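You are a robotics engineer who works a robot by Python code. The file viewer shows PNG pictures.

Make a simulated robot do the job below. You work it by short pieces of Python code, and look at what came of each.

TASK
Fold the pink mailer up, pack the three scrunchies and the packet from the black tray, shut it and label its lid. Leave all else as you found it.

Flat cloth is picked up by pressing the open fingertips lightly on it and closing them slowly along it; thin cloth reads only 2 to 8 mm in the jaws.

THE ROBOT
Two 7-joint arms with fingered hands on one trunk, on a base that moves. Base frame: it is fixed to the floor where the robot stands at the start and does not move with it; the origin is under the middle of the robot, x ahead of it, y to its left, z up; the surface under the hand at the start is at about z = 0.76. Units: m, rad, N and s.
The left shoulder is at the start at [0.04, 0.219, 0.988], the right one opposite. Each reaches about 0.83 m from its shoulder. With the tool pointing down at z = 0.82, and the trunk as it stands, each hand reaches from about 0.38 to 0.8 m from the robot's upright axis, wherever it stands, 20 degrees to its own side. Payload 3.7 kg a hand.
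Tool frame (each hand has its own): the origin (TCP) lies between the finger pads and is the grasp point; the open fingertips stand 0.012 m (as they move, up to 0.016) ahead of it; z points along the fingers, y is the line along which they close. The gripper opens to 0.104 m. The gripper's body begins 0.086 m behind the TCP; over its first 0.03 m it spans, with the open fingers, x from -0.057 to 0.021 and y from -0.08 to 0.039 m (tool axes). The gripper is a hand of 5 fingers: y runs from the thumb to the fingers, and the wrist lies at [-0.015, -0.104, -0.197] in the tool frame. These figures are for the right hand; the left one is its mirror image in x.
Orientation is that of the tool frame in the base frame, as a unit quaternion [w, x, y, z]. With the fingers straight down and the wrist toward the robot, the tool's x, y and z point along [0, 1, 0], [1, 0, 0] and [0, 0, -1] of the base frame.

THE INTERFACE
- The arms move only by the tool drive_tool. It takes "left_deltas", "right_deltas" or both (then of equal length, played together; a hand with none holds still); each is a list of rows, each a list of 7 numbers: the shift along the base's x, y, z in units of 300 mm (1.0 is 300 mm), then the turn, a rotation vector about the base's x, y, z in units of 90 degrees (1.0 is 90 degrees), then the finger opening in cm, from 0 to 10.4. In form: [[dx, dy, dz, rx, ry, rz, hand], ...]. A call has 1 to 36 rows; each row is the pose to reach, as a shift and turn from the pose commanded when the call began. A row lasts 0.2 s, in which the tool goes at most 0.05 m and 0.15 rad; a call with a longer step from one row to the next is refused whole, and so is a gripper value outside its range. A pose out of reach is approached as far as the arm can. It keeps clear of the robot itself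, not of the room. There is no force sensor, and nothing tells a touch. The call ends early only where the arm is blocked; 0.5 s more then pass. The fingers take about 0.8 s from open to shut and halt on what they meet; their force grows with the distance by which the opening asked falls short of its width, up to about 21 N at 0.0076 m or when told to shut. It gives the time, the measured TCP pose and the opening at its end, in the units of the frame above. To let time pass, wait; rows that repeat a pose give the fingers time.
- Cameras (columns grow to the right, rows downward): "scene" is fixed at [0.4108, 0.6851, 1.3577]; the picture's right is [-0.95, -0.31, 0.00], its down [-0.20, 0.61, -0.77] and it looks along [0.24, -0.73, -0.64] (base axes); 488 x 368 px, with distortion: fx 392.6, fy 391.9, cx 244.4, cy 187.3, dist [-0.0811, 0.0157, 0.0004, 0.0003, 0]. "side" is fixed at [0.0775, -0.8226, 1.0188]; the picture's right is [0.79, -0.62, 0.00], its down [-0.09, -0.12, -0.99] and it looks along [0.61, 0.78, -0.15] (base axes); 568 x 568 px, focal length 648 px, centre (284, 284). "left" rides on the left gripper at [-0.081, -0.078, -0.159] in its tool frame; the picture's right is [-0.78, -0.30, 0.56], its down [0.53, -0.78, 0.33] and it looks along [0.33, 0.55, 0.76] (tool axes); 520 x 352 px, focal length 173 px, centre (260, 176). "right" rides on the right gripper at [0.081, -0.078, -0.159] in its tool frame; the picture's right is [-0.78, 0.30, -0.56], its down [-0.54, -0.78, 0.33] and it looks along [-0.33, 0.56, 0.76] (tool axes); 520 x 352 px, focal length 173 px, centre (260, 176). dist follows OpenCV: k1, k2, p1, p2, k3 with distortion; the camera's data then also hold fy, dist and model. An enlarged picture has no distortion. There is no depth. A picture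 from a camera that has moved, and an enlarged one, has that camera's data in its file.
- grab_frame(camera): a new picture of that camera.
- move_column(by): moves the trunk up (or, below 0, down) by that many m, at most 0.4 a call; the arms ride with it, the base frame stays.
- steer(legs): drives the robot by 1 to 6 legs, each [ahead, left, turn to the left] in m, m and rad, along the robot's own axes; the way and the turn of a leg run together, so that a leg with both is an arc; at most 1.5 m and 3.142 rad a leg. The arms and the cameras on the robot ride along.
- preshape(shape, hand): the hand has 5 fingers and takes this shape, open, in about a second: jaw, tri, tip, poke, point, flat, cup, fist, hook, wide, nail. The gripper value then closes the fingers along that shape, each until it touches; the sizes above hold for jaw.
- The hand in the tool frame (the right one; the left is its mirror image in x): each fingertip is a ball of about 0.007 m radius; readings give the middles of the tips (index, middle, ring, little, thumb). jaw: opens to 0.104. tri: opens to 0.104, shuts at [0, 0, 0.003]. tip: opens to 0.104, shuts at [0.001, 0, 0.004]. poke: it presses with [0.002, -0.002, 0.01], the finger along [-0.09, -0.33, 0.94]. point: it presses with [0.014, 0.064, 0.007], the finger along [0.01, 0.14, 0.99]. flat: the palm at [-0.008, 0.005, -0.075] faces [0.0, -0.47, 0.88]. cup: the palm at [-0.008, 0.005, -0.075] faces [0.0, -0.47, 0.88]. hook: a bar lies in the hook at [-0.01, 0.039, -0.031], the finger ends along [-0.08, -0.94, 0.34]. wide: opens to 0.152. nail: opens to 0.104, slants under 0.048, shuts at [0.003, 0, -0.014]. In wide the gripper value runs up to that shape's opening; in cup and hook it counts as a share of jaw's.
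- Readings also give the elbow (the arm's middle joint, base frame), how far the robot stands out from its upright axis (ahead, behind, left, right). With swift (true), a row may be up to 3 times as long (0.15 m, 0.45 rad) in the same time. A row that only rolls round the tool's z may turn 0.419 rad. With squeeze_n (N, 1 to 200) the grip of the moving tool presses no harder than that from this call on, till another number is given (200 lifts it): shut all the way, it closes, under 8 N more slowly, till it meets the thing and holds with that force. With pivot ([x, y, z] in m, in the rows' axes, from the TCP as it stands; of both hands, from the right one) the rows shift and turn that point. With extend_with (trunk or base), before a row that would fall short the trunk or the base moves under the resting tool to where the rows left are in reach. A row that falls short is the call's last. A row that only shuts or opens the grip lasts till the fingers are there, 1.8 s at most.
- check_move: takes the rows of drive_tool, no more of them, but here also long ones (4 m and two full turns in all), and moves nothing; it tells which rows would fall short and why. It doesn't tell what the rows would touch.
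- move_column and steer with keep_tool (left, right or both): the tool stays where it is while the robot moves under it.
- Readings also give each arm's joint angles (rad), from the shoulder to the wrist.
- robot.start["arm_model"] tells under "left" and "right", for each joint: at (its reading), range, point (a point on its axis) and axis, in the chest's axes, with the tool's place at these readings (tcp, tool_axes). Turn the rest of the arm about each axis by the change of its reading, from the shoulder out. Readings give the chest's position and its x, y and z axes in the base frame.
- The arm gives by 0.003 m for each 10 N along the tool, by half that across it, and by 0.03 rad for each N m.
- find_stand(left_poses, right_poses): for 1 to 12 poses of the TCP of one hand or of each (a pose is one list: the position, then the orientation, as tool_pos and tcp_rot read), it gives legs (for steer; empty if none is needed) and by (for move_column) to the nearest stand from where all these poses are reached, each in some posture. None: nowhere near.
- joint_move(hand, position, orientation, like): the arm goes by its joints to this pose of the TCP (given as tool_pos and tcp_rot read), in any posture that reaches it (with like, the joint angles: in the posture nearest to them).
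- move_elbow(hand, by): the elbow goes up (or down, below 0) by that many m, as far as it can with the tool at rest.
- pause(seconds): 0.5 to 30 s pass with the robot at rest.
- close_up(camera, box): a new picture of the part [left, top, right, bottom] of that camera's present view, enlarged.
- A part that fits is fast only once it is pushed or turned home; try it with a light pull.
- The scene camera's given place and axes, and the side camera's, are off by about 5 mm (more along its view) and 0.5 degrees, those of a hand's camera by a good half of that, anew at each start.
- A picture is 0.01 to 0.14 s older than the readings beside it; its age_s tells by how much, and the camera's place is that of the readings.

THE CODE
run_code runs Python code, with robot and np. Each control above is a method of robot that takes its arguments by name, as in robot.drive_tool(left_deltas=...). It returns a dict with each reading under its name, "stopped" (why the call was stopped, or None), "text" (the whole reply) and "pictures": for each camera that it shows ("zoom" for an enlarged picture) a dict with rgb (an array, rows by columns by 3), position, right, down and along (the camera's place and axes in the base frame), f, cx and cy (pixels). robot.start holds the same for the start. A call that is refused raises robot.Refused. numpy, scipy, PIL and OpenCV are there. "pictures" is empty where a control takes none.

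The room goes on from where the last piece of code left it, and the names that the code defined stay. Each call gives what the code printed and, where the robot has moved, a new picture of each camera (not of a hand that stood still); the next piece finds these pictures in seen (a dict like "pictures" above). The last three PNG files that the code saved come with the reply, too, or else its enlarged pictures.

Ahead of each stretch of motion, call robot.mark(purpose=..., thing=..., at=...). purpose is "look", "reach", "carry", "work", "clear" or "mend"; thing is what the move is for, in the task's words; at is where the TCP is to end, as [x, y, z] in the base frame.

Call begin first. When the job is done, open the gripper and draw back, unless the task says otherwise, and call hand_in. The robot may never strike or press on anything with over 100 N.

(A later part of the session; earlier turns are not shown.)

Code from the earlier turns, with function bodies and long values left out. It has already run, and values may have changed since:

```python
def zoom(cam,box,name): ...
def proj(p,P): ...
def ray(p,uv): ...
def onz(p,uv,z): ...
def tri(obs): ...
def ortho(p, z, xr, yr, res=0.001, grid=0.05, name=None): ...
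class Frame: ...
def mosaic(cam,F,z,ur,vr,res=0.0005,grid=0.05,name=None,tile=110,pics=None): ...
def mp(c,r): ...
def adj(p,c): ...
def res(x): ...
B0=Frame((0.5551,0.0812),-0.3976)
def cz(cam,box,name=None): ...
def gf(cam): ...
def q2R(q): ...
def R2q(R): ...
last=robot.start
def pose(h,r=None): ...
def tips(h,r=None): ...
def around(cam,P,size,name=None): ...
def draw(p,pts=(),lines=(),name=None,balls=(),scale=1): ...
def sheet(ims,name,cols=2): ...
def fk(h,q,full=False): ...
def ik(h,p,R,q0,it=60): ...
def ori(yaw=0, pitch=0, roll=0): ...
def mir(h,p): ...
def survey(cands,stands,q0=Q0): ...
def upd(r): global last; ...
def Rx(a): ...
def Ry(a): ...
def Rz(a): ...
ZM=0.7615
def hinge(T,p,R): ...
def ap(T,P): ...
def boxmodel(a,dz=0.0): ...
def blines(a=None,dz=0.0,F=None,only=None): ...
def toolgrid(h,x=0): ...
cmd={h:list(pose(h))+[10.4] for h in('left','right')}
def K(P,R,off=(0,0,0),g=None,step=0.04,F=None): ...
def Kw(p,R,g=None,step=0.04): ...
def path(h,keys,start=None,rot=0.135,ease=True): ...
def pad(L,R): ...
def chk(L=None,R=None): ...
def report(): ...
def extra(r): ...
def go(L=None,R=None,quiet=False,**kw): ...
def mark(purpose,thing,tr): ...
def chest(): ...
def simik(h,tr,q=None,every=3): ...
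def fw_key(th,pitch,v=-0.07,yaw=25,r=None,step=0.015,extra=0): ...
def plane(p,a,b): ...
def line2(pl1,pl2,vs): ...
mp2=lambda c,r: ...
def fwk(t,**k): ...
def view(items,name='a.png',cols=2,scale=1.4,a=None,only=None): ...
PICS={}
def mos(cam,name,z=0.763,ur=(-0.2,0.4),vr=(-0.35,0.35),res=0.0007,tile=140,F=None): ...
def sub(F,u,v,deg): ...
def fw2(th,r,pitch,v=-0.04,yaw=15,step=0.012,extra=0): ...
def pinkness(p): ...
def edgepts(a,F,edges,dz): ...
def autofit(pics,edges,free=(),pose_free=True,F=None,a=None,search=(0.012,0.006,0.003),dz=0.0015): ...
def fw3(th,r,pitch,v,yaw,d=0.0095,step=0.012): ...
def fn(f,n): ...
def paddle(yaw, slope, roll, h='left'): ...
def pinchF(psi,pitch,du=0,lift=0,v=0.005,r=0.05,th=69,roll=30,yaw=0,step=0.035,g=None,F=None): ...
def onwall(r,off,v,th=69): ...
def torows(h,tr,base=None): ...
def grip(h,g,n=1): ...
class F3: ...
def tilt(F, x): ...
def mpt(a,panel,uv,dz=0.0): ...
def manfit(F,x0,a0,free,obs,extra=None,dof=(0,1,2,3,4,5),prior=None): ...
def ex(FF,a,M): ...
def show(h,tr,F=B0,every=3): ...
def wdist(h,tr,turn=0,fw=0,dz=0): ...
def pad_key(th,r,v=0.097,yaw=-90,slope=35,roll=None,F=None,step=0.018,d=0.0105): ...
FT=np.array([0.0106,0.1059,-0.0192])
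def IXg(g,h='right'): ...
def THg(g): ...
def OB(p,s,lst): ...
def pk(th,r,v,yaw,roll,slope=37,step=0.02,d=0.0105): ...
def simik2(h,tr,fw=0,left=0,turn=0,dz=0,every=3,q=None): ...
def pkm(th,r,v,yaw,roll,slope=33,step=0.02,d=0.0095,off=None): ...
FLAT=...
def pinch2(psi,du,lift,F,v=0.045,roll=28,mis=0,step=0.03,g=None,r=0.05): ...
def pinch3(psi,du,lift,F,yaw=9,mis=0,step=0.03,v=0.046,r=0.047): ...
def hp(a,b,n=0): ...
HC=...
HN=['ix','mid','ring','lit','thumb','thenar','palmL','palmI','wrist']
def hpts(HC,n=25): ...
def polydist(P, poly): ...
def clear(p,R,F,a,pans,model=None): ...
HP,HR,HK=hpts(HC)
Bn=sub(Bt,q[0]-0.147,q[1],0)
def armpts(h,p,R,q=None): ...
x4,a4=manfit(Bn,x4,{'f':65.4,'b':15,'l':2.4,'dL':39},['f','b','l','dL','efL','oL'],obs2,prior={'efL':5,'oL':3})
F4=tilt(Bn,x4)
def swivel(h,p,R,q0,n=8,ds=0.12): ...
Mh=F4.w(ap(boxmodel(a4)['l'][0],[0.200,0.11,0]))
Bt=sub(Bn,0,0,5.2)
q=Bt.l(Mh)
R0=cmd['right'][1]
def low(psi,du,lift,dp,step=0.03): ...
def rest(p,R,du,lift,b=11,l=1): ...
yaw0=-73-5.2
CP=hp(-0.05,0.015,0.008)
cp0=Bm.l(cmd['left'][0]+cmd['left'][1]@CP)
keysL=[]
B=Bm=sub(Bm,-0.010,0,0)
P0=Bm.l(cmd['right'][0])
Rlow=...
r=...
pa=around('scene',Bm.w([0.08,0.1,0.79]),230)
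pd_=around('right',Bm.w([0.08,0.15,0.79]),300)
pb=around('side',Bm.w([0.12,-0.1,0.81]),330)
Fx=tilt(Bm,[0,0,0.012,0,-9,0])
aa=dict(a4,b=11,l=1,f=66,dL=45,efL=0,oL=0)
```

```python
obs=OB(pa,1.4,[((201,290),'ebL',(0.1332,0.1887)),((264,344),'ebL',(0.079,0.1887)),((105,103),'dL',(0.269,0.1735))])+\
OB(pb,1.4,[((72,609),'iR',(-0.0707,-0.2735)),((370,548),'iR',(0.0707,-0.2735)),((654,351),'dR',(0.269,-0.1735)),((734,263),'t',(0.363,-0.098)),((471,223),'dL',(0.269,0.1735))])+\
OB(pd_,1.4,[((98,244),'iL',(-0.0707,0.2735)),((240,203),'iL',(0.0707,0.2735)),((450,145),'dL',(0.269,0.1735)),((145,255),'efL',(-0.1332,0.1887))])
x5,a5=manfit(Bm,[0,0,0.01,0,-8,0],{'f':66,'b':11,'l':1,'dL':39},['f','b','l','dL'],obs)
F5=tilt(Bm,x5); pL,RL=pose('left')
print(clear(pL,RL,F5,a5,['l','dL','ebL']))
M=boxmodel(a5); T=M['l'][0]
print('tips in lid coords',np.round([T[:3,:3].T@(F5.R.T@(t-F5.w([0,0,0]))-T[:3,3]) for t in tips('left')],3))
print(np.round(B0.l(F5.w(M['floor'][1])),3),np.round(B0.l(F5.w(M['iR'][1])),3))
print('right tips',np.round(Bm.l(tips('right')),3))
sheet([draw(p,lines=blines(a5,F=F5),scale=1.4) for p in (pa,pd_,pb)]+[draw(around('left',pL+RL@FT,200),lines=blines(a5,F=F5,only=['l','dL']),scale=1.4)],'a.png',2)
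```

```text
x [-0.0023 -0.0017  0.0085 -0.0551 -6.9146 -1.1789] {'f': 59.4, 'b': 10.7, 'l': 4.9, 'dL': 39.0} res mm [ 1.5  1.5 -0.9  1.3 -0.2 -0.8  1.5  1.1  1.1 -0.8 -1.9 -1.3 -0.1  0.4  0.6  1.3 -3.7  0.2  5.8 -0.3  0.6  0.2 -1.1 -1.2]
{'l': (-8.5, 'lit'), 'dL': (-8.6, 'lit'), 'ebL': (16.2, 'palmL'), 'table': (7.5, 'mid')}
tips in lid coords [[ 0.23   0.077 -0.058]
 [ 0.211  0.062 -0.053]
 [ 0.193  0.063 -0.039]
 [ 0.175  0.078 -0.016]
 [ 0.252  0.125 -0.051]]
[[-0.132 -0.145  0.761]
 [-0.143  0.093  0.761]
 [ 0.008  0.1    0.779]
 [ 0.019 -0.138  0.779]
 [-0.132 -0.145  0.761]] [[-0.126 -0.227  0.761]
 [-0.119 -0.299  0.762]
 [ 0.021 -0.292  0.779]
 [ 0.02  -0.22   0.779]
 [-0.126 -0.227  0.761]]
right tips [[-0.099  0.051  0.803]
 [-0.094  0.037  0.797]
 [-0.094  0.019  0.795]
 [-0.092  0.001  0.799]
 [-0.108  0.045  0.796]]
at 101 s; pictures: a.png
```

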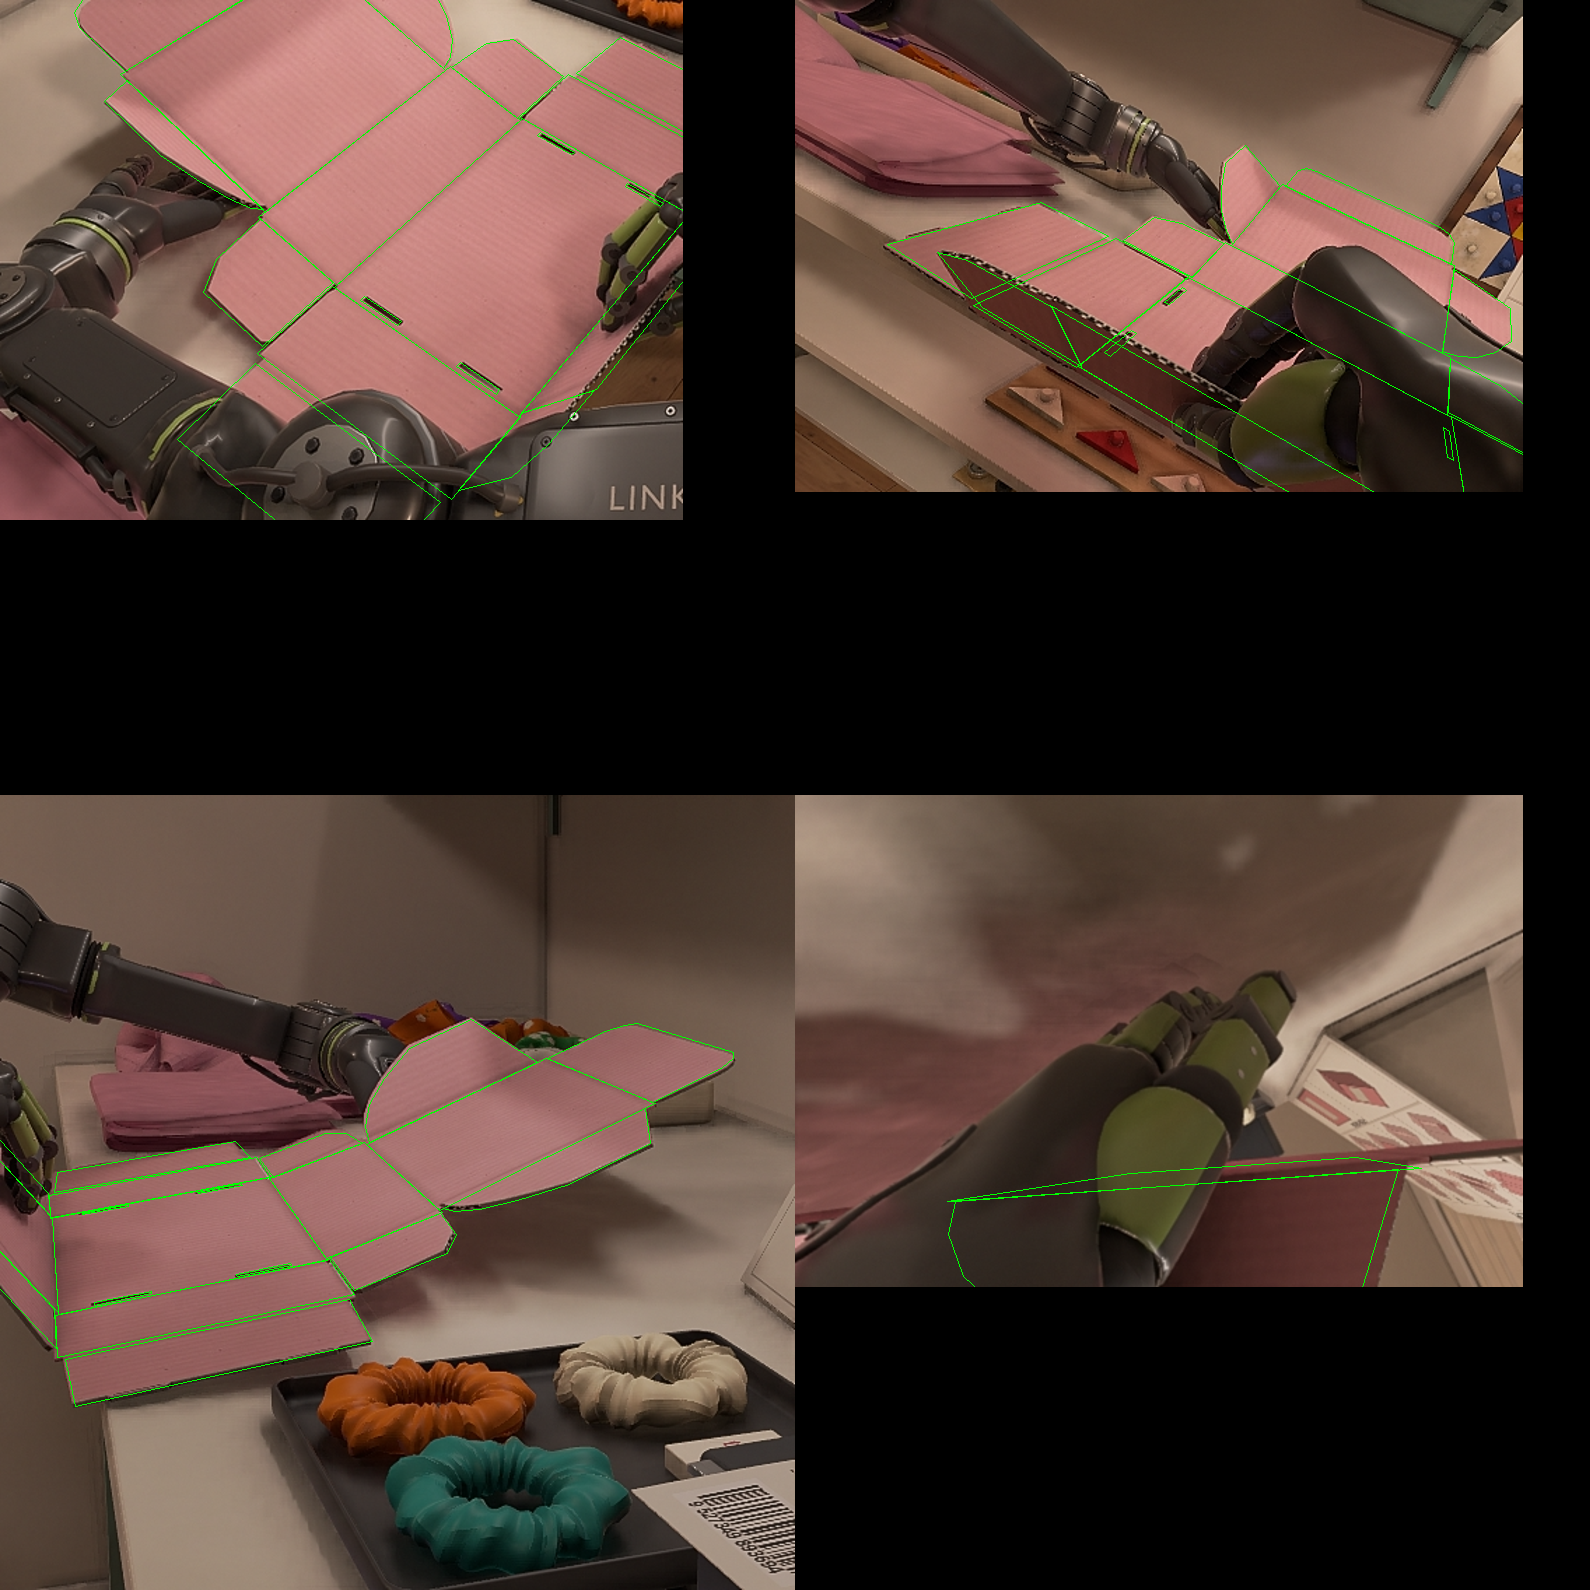

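```python
B=Bh=sub(Bm,x5[0],x5[1],x5[5]); print('Bh in B0',B0.l(Bh.w([0,0,0])),np.degrees(Bh.th-B0.th))
HC[0]=(FLAT[0],hp(-0.085,-0.018,-0.015),0.008);HC[1]=(FLAT[1],hp(-0.085,0,-0.015),0.008);HC[2]=(FLAT[2],hp(-0.088,0.018,-0.015),0.008);HC[3]=(FLAT[3],hp(-0.095,0.034,-0.016),0.008)
HC[6]=(hp(-0.10,0.026,-0.018),hp(-0.17,0.022,-0.018),0.016)
HP,HR,HK=hpts(HC); print(clear(pL,RL,F5,a5,['l','dL','ebL']))
def lidT(b,l): return boxmodel({'b':b,'l':l})['l'][0]
def contact(p,R,b,l,F):
    T=lidT(b,l); W=F.l(HP@R.T+p); Q=(W-T[:3,3])@T[:3,:3]   # lid coords
    dv=np.maximum(Q[:,1]-0.1093,0); r=HR+0.0015
    ok=(dv<r)&(Q[:,0]>0.10); top=np.where(ok,Q[:,2]+np.sqrt(np.maximum(r*r-dv*dv,0)),-1)
    i=top.argmax(); c=np.array([Q[i,0],min(Q[i,1],0.1093),0]); return top[i],c,i
lof=lambda b: np.interp(b,[25,90,135],[6,14,8])
yawof=lambda b: np.interp(b,[27,45,70,90,110,135],[-75.7,-77,-86,-93,-92,-85])
slof=lambda b: np.interp(b,[27,45,70,90,135],[27.5,29,31,33,35])
roof=lambda b: np.interp(b,[27,45,70,90,110,135],[-9,16,48,73,96,122])
p,R=cmd['left'][0].copy(),cmd['left'][1].copy()
T=boxmodel(a5)['l'][0]; W=HP@R.T+p; d,C=polydist(W,F5.w(boxmodel(a5)['l'][1])); i=(d-HR).argmin(); cw=C[i]; cl=T[:3,:3].T@(F5.R.T@(cw-F5.w([0,0,0]))-T[:3,3]); ch=R.T@(cw-p); print('contact',cl,Bh.l(cw))
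ARC={}
for b in np.arange(27,140.1,1.0):
    l=lof(b); R=Bh.R@paddle(yawof(b),slof(b),roof(b)); T=lidT(b,l)
    p=Bh.w(ap(T,cl))-R@ch
    pen,c,i=contact(p,R,b,l,Bh); p=p-Bh.R@T[:3,2]*pen
    pen,cl,i=contact(p,R,b,l,Bh); ch=R.T@(Bh.w(ap(T,cl))-p); ARC[int(b)]=Kw(p,R,step=0.022)
    if b%9==0:
        cc=clear(p,R,Bh,{'b':b,'l':l,'dL':39,'f':67},['dL','ebL','oL']); print(b,HN[HK[i]],np.round(cl,3),cc,wdist('left',[[p,R,0]]),'tip',np.round(Bh.l(p+R@FT),3))
print(np.round(Bh.l(ARC[27]['p'])-Bh.l(cmd['left'][0]),4))
La=path('left',[ARC[b] for b in range(27,136,6)]); simik2('left',La); chk(L=La)
```

```text
Bh in B0 [-0.0621 -0.0225  0.    ] 2.6792264934661993
{'l': (-2.5, 'lit'), 'dL': (-2.5, 'lit'), 'ebL': (15.1, 'palmL'), 'table': (7.5, 'mid')}
contact [ 0.1764  0.1093 -0.    ] [0.1704 0.1093 0.8116]
27.0 lit [0.175 0.109 0.   ] {'dL': (0.0, 'lit'), 'ebL': (15.1, 'palmL'), 'oL': (82.8, 'wrist'), 'table': (3.6, 'mid')} [0.595] tip [0.22  0.063 0.772]
36.0 lit [0.175 0.109 0.   ] {'dL': (-0.0, 'lit'), 'ebL': (18.9, 'lit'), 'oL': (89.2, 'palmL'), 'table': (24.7, 'mid')} [0.592] tip [0.212 0.058 0.793]
45.0 lit [0.176 0.109 0.   ] {'dL': (-0.0, 'lit'), 'ebL': (19.7, 'lit'), 'oL': (90.1, 'lit'), 'table': (42.9, 'ring')} [0.585] tip [0.2   0.053 0.812]
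54.0 lit [0.176 0.109 0.   ] {'dL': (0.0, 'lit'), 'ebL': (19.9, 'lit'), 'oL': (88.6, 'lit'), 'table': (55.7, 'ring')} [0.584] tip [0.181 0.046 0.828]
63.0 lit [0.163 0.077 0.   ] {'dL': (2.5, 'lit'), 'ebL': (22.0, 'lit'), 'oL': (88.1, 'lit'), 'table': (66.4, 'ring')} [0.582] tip [0.161 0.038 0.842]
72.0 lit [0.163 0.075 0.   ] {'dL': (7.6, 'lit'), 'ebL': (25.9, 'lit'), 'oL': (89.0, 'lit'), 'table': (75.3, 'ring')} [0.578] tip [0.141 0.031 0.853]
81.0 lit [0.163 0.074 0.   ] {'dL': (13.1, 'lit'), 'ebL': (29.4, 'lit'), 'oL': (89.9, 'lit'), 'table': (79.8, 'lit')} [0.571] tip [0.118 0.025 0.861]
90.0 lit [0.162 0.072 0.   ] {'dL': (18.3, 'lit'), 'ebL': (32.4, 'lit'), 'oL': (90.8, 'lit'), 'table': (81.9, 'lit')} [0.561] tip [0.094 0.021 0.865]
99.0 lit [0.163 0.071 0.   ] {'dL': (20.6, 'lit'), 'ebL': (33.9, 'lit'), 'oL': (91.1, 'lit'), 'table': (81.8, 'lit')} [0.539] tip [0.073 0.019 0.866]
108.0 lit [0.163 0.071 0.   ] {'dL': (22.6, 'lit'), 'ebL': (35.3, 'lit'), 'oL': (89.6, 'lit'), 'table': (79.7, 'lit')} [0.516] tip [0.052 0.018 0.864]
117.0 ring [0.167 0.037 0.   ] {'dL': (24.3, 'lit'), 'ebL': (36.1, 'lit'), 'oL': (86.2, 'lit'), 'table': (75.5, 'lit')} [0.489] tip [0.035 0.018 0.859]
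126.0 ring [0.167 0.036 0.   ] {'dL': (26.5, 'lit'), 'ebL': (37.2, 'lit'), 'oL': (81.6, 'lit'), 'table': (69.7, 'lit')} [0.463] tip [0.02  0.018 0.851]
135.0 ring [0.167 0.036 0.   ] {'dL': (28.7, 'lit'), 'ebL': (38.5, 'lit'), 'oL': (76.2, 'lit'), 'table': (62.6, 'lit')} [0.437] tip [0.006 0.018 0.841]
[-0.0058  0.0015 -0.0029]
0 [ 0.96  0.42 -0.97  0.59  2.65 -1.14  1.39] err 0.000 0.00 elb [-0.21  0.31  0.94] wr [0.07 0.3  0.85] d 0.595
3 [ 0.97  0.44 -0.84  0.72  2.43 -1.28  1.21] err 0.000 0.00 elb [-0.21  0.32  0.95] wr [0.08 0.3  0.89] d 0.585
6 [ 1.02  0.42 -0.79  0.75  2.28 -1.5   1.  ] err 0.000 0.00 elb [-0.2   0.31  0.96] wr [0.09 0.29 0.93] d 0.582
9 [ 1.06  0.41 -0.79  0.82  2.16 -1.66  0.77] err 0.000 0.00 elb [-0.2   0.31  0.97] wr [0.09 0.26 0.97] d 0.576
12 [ 1.07  0.45 -0.83  1.    2.08 -1.75  0.54] err 0.000 0.00 elb [-0.2   0.32  0.97] wr [0.08 0.24 1.  ] d 0.555
15 [ 1.    0.57 -0.85  1.36  1.99 -1.67  0.35] err 0.000 0.00 elb [-0.22  0.35  0.96] wr [0.03 0.22 1.02] d 0.500
18 [ 0.91  0.7  -0.88  1.68  1.83 -1.51  0.21] err 0.000 0.00 elb [-0.26  0.39  0.96] wr [-0.03  0.21  1.02] d 0.437
19 rows; every row is in reach
left fingertips at the last pose, as now bent (base frame): [[0.487, 0.1, 0.864], [0.5, 0.098, 0.843], [0.516, 0.113, 0.833], [0.536, 0.14, 0.832], [0.48, 0.125, 0.911]]
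at 101 s; pictures: scene, side
```

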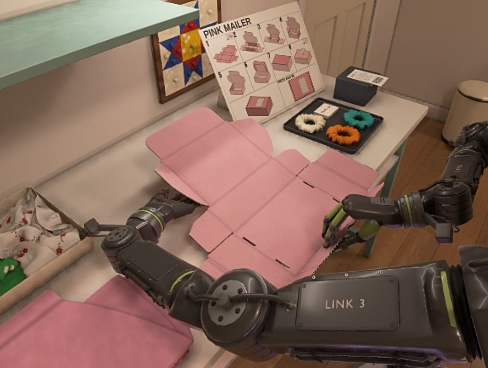

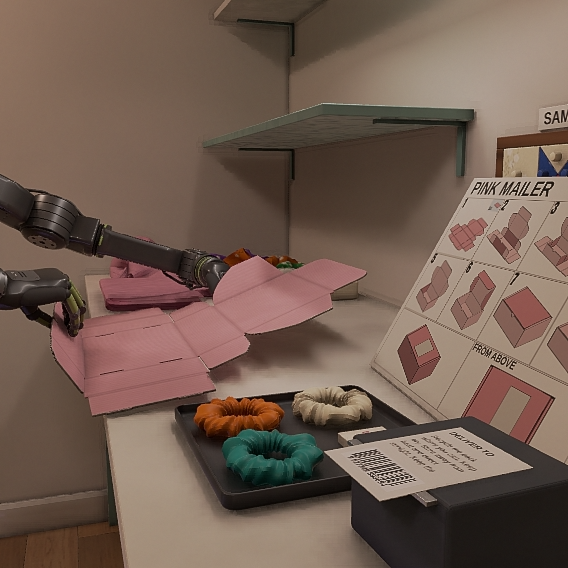

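```python
mark('reach','pink mailer (hold its floor down)',K([-0.015,0.078,0.7625],ori(15,4,0),IXg(10.4))['p'])
go(R=grip('right',3.0),squeeze_n=200,quiet=True)
Rh=path('right',[K([-0.045,0.066,0.803],ori(14,17,14),IXg(8.0),g=8.0,step=0.03),K([-0.017,0.077,0.788],ori(15,6,2),IXg(10.4),g=10.4,step=0.025),K([-0.015,0.078,0.7625],ori(15,4,0),IXg(10.4),step=0.010)])
for p,R,g in Rh: print(np.round(Bh.l(p+R@IXg(g)),3),np.round(Bh.l(p+R@THg(g)),3),round(g,1))
Ll=path('left',[dict(ARC[28],step=0.004)]); Ll=[cmd['left']]*(len(Rh)-len(Ll))+Ll
r=chk(L=Ll,R=Rh)
if 'every row is in reach' in r['text']:
    go(L=Ll,R=Rh); print('right tips',np.round(Bh.l(tips('right')),3))
    aa={'f':67,'b':28,'l':6,'dL':39}
    view([('scene',[0.05,0.05,0.79],230),('side',[0.1,-0.1,0.81],330),('right',[0.0,0.1,0.78],300)],a=aa)
```

```text
>> right joints allow a turn about the tool's z of: [1.396, -3.665]
[-0.072  0.058  0.808] [-0.122  0.04   0.782] 4.4
[-0.052  0.064  0.805] [-0.129  0.039  0.776] 7.1
[-0.035  0.07   0.799] [-0.13   0.039  0.775] 8.8
[-0.02   0.076  0.791] [-0.128  0.041  0.777] 10.0
[-0.016  0.078  0.783] [-0.128  0.041  0.773] 10.4
[-0.015  0.078  0.771] [-0.128  0.042  0.763] 10.4
[-0.015  0.078  0.763] [-0.128  0.042  0.756] 10.4
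7 rows; every row is in reach
left fingertips at the last pose, as now bent (base frame): [[0.74, 0.075, 0.778], [0.716, 0.067, 0.774], [0.695, 0.076, 0.781], [0.675, 0.099, 0.795], [0.771, 0.115, 0.794]]
right fingertips at the last pose, as now bent (base frame): [[0.466, 0.165, 0.759], [0.464, 0.149, 0.759], [0.462, 0.132, 0.763], [0.462, 0.117, 0.775], [0.42, 0.164, 0.757]]
  >> left joints allow a turn about the tool's z of: [1.92, -0.175]
  >> right joints allow a turn about the tool's z of: [0.524, -4.363]
left tcp [0.2257 0.1098 0.8717] err mm [-1.6 -0.7  1.3] rot [-0.001 -0.011  0.   ] w 0.0959 q [ 0.95  0.45 -0.98  0.66  2.66 -1.1   1.4 ] elb [-0.14  0.35  0.94]
right tcp [-0.0702  0.0575  0.7674] err mm [0.1 0.6 5.5] rot [ 0.003 -0.027 -0.009] w 0.094 q [ 0.87  0.26 -1.47  2.09  0.19 -1.64  1.3 ] elb [-0.17 -0.28  0.9 ]
right tips [[-0.015  0.078  0.77 ]
 [-0.012  0.06   0.769]
 [-0.005  0.046  0.773]
 [-0.007  0.03   0.792]
 [-0.128  0.042  0.761]]
at 106 s; pictures: scene, right, left, side, a.png
```

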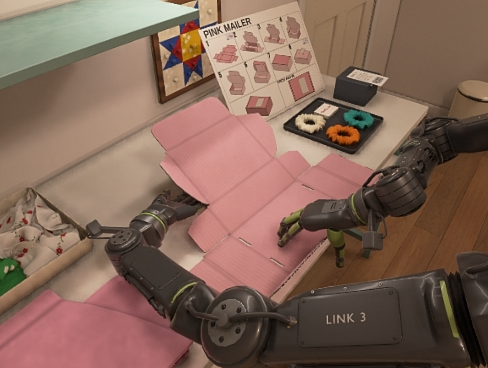

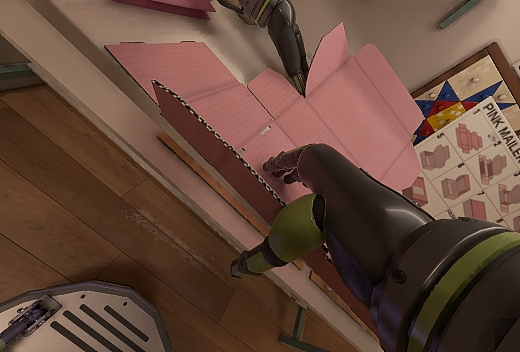

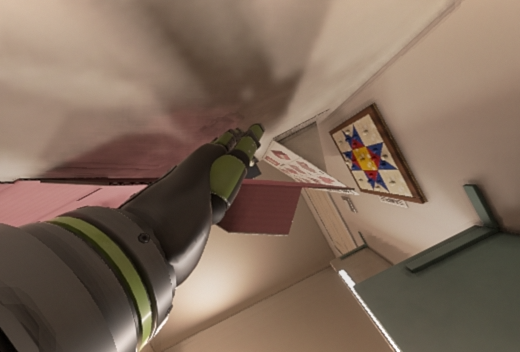

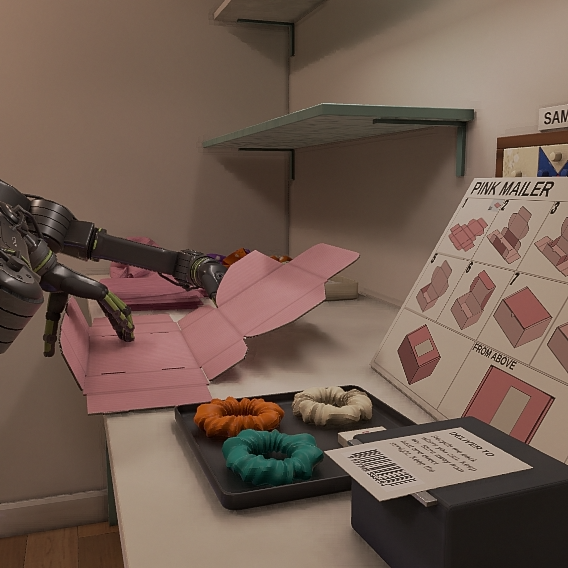

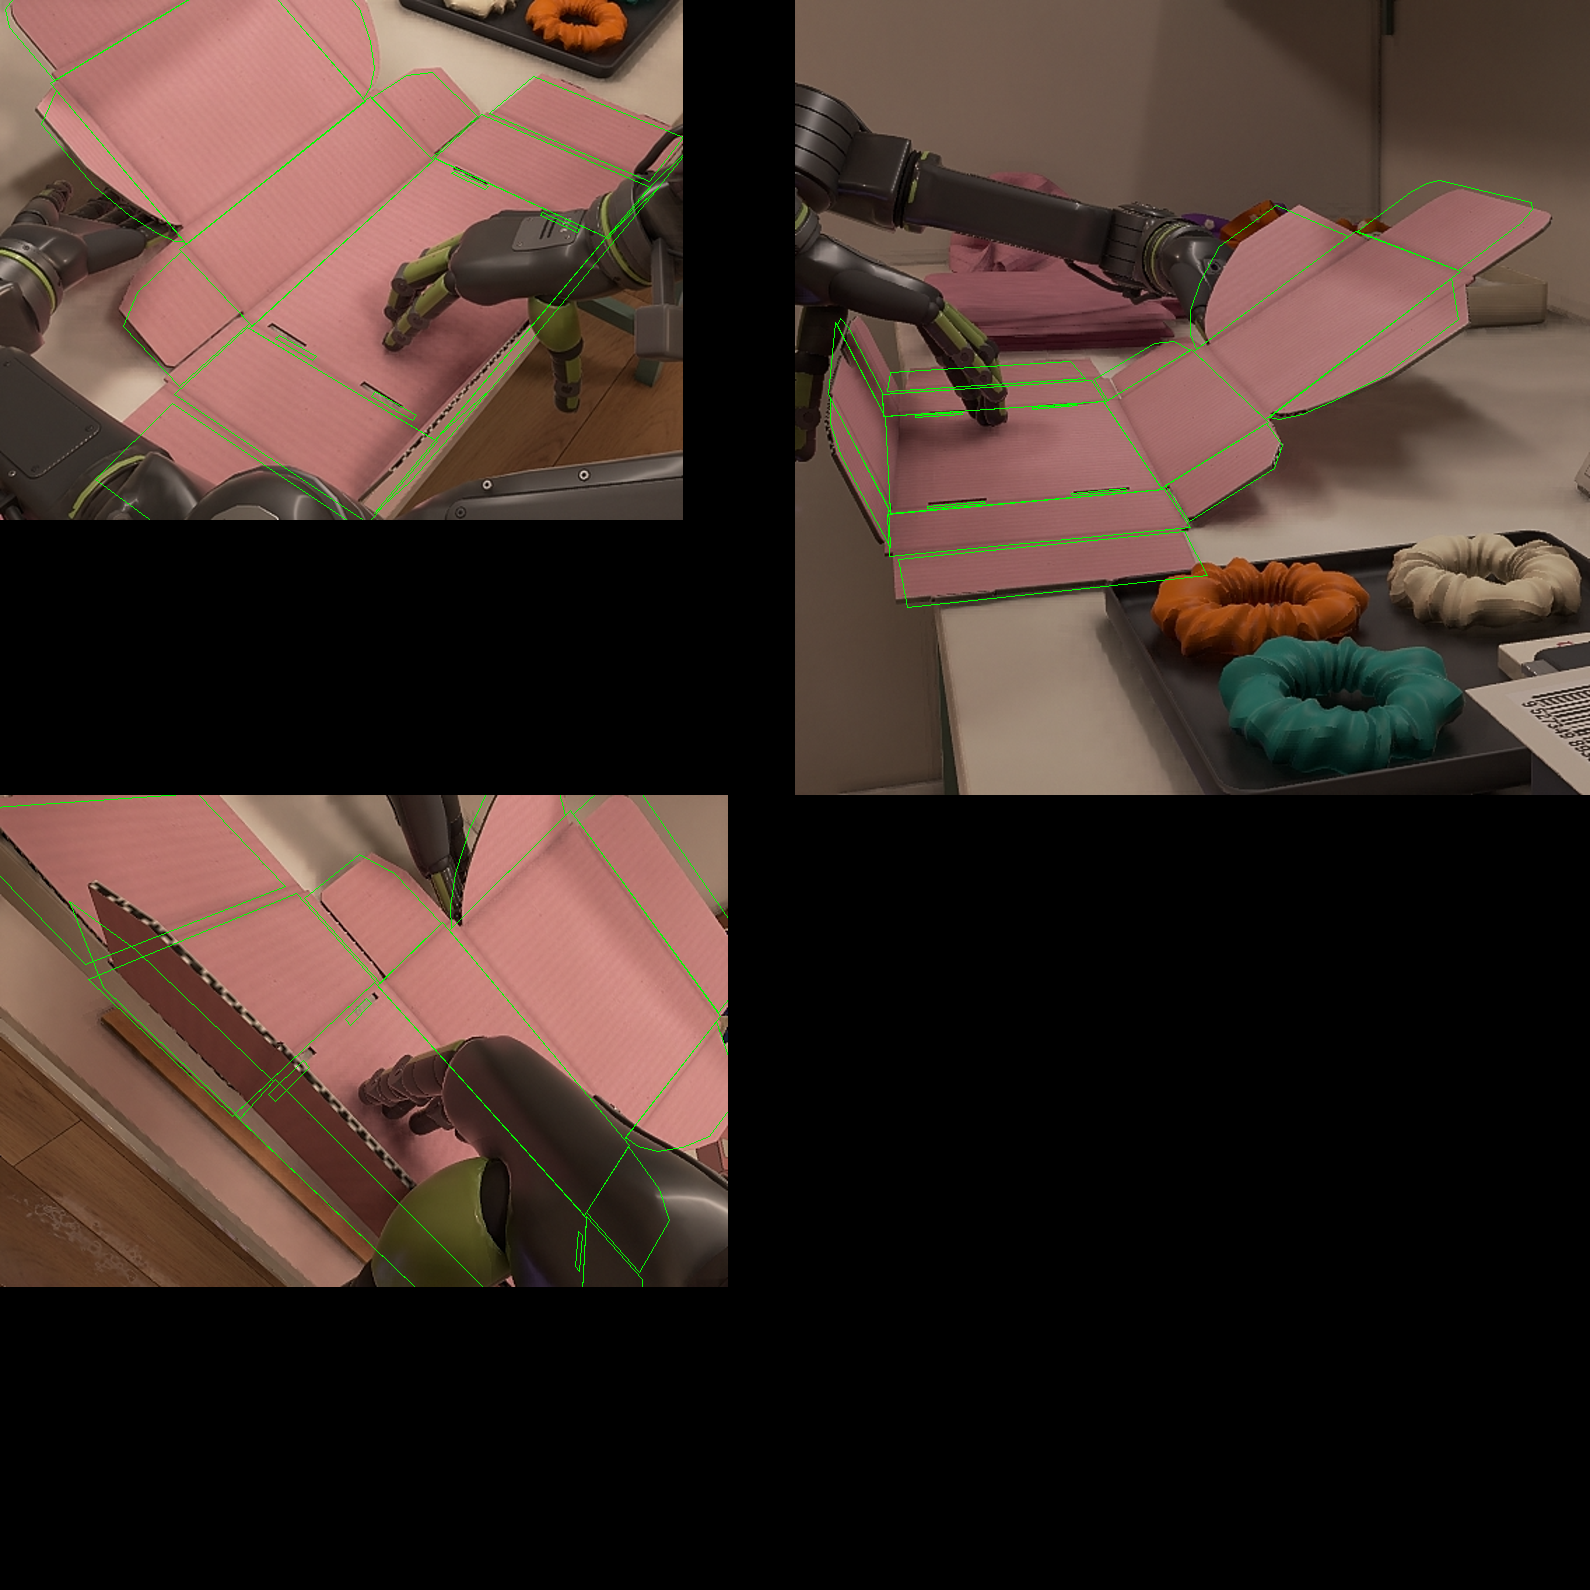

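```python
obs=OB(PICS[0],1.4,[((121,312),'ebL',(0.1332,0.1887)),((169,367),'ebL',(0.079,0.1887)),((36,110),'dL',(0.269,0.1735)),((288,335),'floor',(0.040,0.1133)),((381,394),'floor',(-0.040,0.1133)),((469,176),'floor',(0.040,-0.1133))])+\
OB(PICS[1],1.4,[((101,598),'iR',(-0.0707,-0.2735)),((674,325),'dR',(0.269,-0.1735)),((756,217),'t',(0.363,-0.098)),((504,206),'dL',(0.269,0.1735))])+\
OB(PICS[2],1.4,[((91,90),'efL',(-0.1332,0.1887)),((110,167),'efL',(-0.079,0.1887)),((357,60),'ebL',(0.1332,0.1887)),((322,103),'ebL',(0.079,0.1887))])
x6,a6=manfit(Bh,[0,0,0,0,0,0],{'f':67,'b':28,'l':4,'dL':39},['f','b','l','dL'],obs,dof=(0,1,5))
B=Bh2=sub(Bh,x6[0],x6[1],x6[5]); print('in B0',B0.l(B.w([0,0,0])),np.degrees(B.th-B0.th)); pL,RL=pose('left')
print(clear(pL,RL,B,a6,['l','dL','ebL']),contact(pL,RL,a6['b'],a6['l'],B),np.round(B.l(tips('right')),3))
sheet([draw(PICS[i],lines=blines(a6),scale=1.4) for i in range(3)],'a.png',2)
```

```text
x [ 0.0059  0.      0.      0.      0.     -2.0545] {'f': 64.4, 'b': 28.7, 'l': 3.3, 'dL': 40.2} res mm [-3.9  1.1 -0.5  5.2  0.8  0.7 -1.4  3.3 -0.9  3.6 -0.3  2.1  1.4  3.7 -1.5  0.6 -1.8  1.9 -1.7  0.9  0.1  0.5  5.9  3.6 10.1  0.7 -3.  -0.1]
in B0 [-0.0562 -0.0222  0.    ] 0.6246875732824679
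{'l': (-4.8, 'lit'), 'dL': (-4.8, 'lit'), 'ebL': (5.5, 'palmL'), 'table': (7.2, 'mid')} (np.float64(0.00508638156988958), array([0.1667, 0.1093, 0.    ]), np.int64(86)) [[-0.023  0.078  0.77 ]
 [-0.02   0.059  0.769]
 [-0.013  0.046  0.773]
 [-0.014  0.029  0.792]
 [-0.135  0.037  0.761]]
at 106 s; pictures: a.png
```

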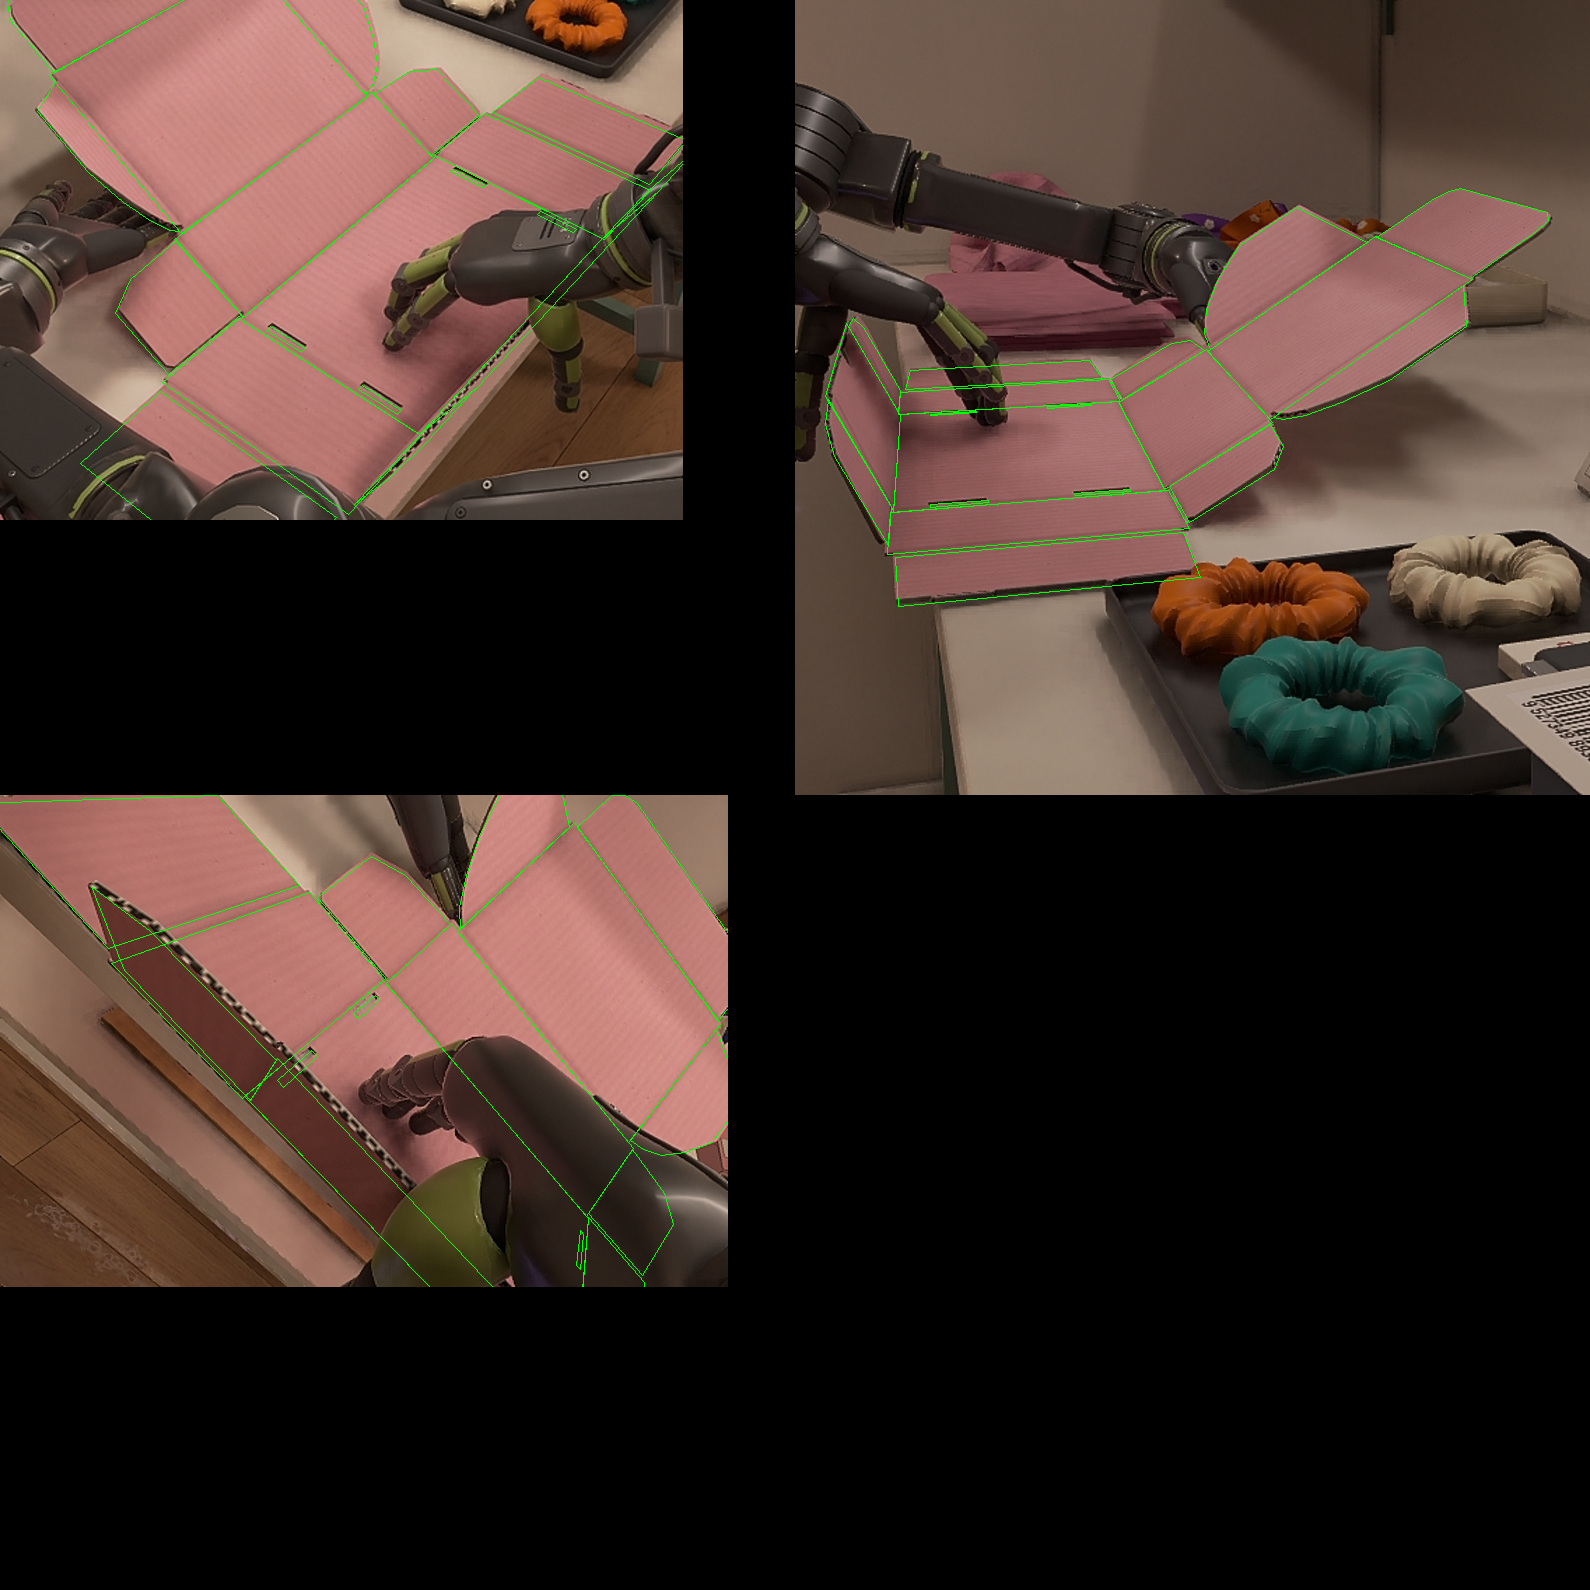

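```python
def make_arc(F,b0,b1,p,R):
    pen,cl,i=contact(p,R,b0,lof(b0),F); T=lidT(b0,lof(b0)); ch=R.T@(F.w(ap(T,cl))-p); A={}
    for b in np.arange(b0+1,b1+.1,1.0):
        l=lof(b); R=F.R@paddle(yawof(b),slof(b),roof(b)); T=lidT(b,l)
        p=F.w(ap(T,cl))-R@ch
        pen,c,i=contact(p,R,b,l,F); p=p-F.R@T[:3,2]*pen
        pen,cl,i=contact(p,R,b,l,F); ch=R.T@(F.w(ap(T,cl))-p); A[int(b)]=Kw(p,R,step=0.02)
        if b%12==0: print(b,HN[HK[i]],np.round(cl,3),clear(p,R,F,{'b':b,'l':l,'dL':39},['ebL']),wdist('left',[[p,R,0]]))
    return A
lof=lambda b: np.interp(b,[25,90,135],[3,7,6])
yawof=lambda b: np.interp(b,[31,45,70,90,110,135],[-74,-76,-85,-92,-91,-85])
roof=lambda b: np.interp(b,[31,45,70,90,110,135],[-7.6,14,48,74,98,124])
print(contact(cmd['left'][0],cmd['left'][1],31,lof(31),B))
ARC=make_arc(B,31,145,cmd['left'][0],cmd['left'][1])
La=path('left',[ARC[b] for b in range(36,127,5)],rot=0.12)
ixp=B.l(cmd['right'][0]+cmd['right'][1]@IXg(10.4)); print(ixp)
Rb=path('right',[K(ixp,ori(17,3.0,0),IXg(8),g=8.0,step=0.008),K(ixp,ori(17,2,0),IXg(5.7),g=5.7,step=0.008)])
print([np.round(B.l(p+R@THg(g)),3) for p,R,g in Rb])
Lall=[cmd['left']]*(len(Rb)-2)+La
r=chk(L=Lall,R=Rb)
```

```text
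(np.float64(0.0003377189478432699), array([0.1665, 0.1093, 0.    ]), np.int64(86))
36.0 lit [0.167 0.109 0.   ] {'ebL': (10.1, 'palmL'), 'table': (17.1, 'mid')} [0.596]
48.0 lit [0.168 0.109 0.   ] {'ebL': (12.5, 'lit'), 'table': (40.7, 'ring')} [0.596]
60.0 lit [0.168 0.109 0.   ] {'ebL': (13.4, 'lit'), 'table': (56.2, 'ring')} [0.596]
72.0 lit [0.157 0.081 0.   ] {'ebL': (18.2, 'lit'), 'table': (68.5, 'ring')} [0.592]
84.0 lit [0.157 0.079 0.   ] {'ebL': (23.1, 'lit'), 'table': (74.2, 'lit')} [0.583]
96.0 lit [0.157 0.078 0.   ] {'ebL': (26.4, 'lit'), 'table': (76.1, 'lit')} [0.562]
108.0 lit [0.157 0.076 0.   ] {'ebL': (28.4, 'lit'), 'table': (74.3, 'lit')} [0.531]
120.0 ring [0.161 0.042 0.   ] {'ebL': (30.2, 'lit'), 'table': (69.2, 'lit')} [0.497]
132.0 ring [0.161 0.042 0.   ] {'ebL': (32.1, 'lit'), 'table': (61.5, 'lit')} [0.464]
144.0 ring [0.159 0.041 0.   ] {'ebL': (31.6, 'lit'), 'table': (49.1, 'lit')} [0.45]
[-0.0237  0.0772  0.7625]
[array([-0.12 ,  0.041,  0.758]), array([-0.105,  0.046,  0.76 ]), array([-0.09 ,  0.051,  0.762])]
21 rows; every row is in reach
left fingertips at the last pose, as now bent (base frame): [[0.514, 0.095, 0.871], [0.525, 0.094, 0.848], [0.54, 0.109, 0.837], [0.559, 0.135, 0.835], [0.513, 0.12, 0.918]]
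right fingertips at the last pose, as now bent (base frame): [[0.526, 0.16, 0.763], [0.525, 0.143, 0.762], [0.523, 0.126, 0.766], [0.518, 0.111, 0.785], [0.407, 0.165, 0.761]]
at 108 s; pictures: scene, side
```

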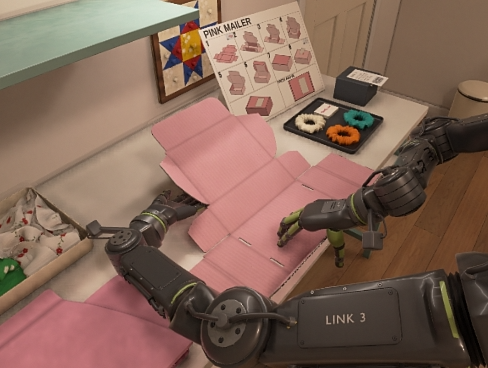

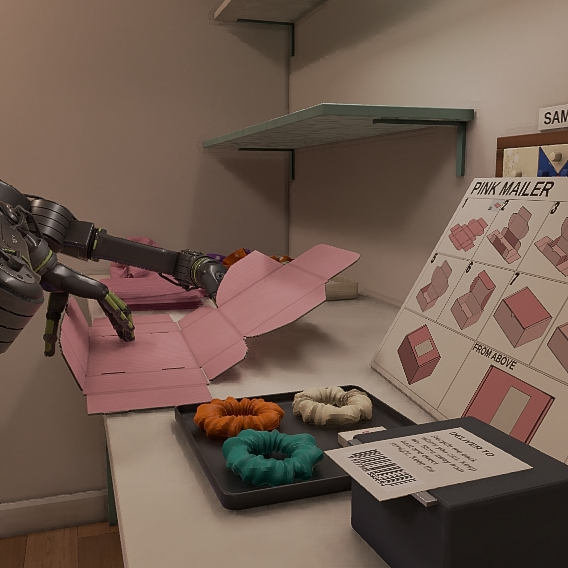

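```python
mark('work','pink mailer (fold its back wall up)',La)
go(L=Lall,R=Rb); print('right tips',np.round(B.l(tips('right')),3)); print('left tips',np.round(B.l(tips('left')),3))
aa={'f':67,'b':124,'l':5,'dL':39}
view([('scene',[0.0,0.05,0.82],230),('side',[0.0,-0.1,0.84],330),('right',[0.0,0.1,0.80],400)],a=aa)
```

```text
>> left joints allow a turn about the tool's z of: [1.222, -2.443]
  >> right joints allow a turn about the tool's z of: [1.745, -1.745]
left tcp [-0.0456  0.0996  0.8821] err mm [-0.9 -0.4  2.4] rot [-0.003 -0.004  0.001] w 0.0959 q [ 1.02  0.66 -0.96  1.49  1.95 -1.56  0.16] elb [-0.17  0.4   0.97]
right tcp [-0.0561  0.0629  0.7707] err mm [-0.3  1.8  5.9] rot [ 0.01  -0.023 -0.001] w 0.0573 q [ 0.9   0.24 -1.42  2.    0.28 -1.6   1.25] elb [-0.16 -0.28  0.91]
right tips [[-0.022  0.079  0.769]
 [-0.016  0.064  0.77 ]
 [-0.017  0.046  0.772]
 [-0.014  0.031  0.784]
 [-0.088  0.053  0.766]]
left tips [[0.014 0.02  0.872]
 [0.022 0.023 0.849]
 [0.029 0.043 0.838]
 [0.04  0.075 0.836]
 [0.003 0.042 0.92 ]]
at 113 s; pictures: scene, right, left, side, a.png
```

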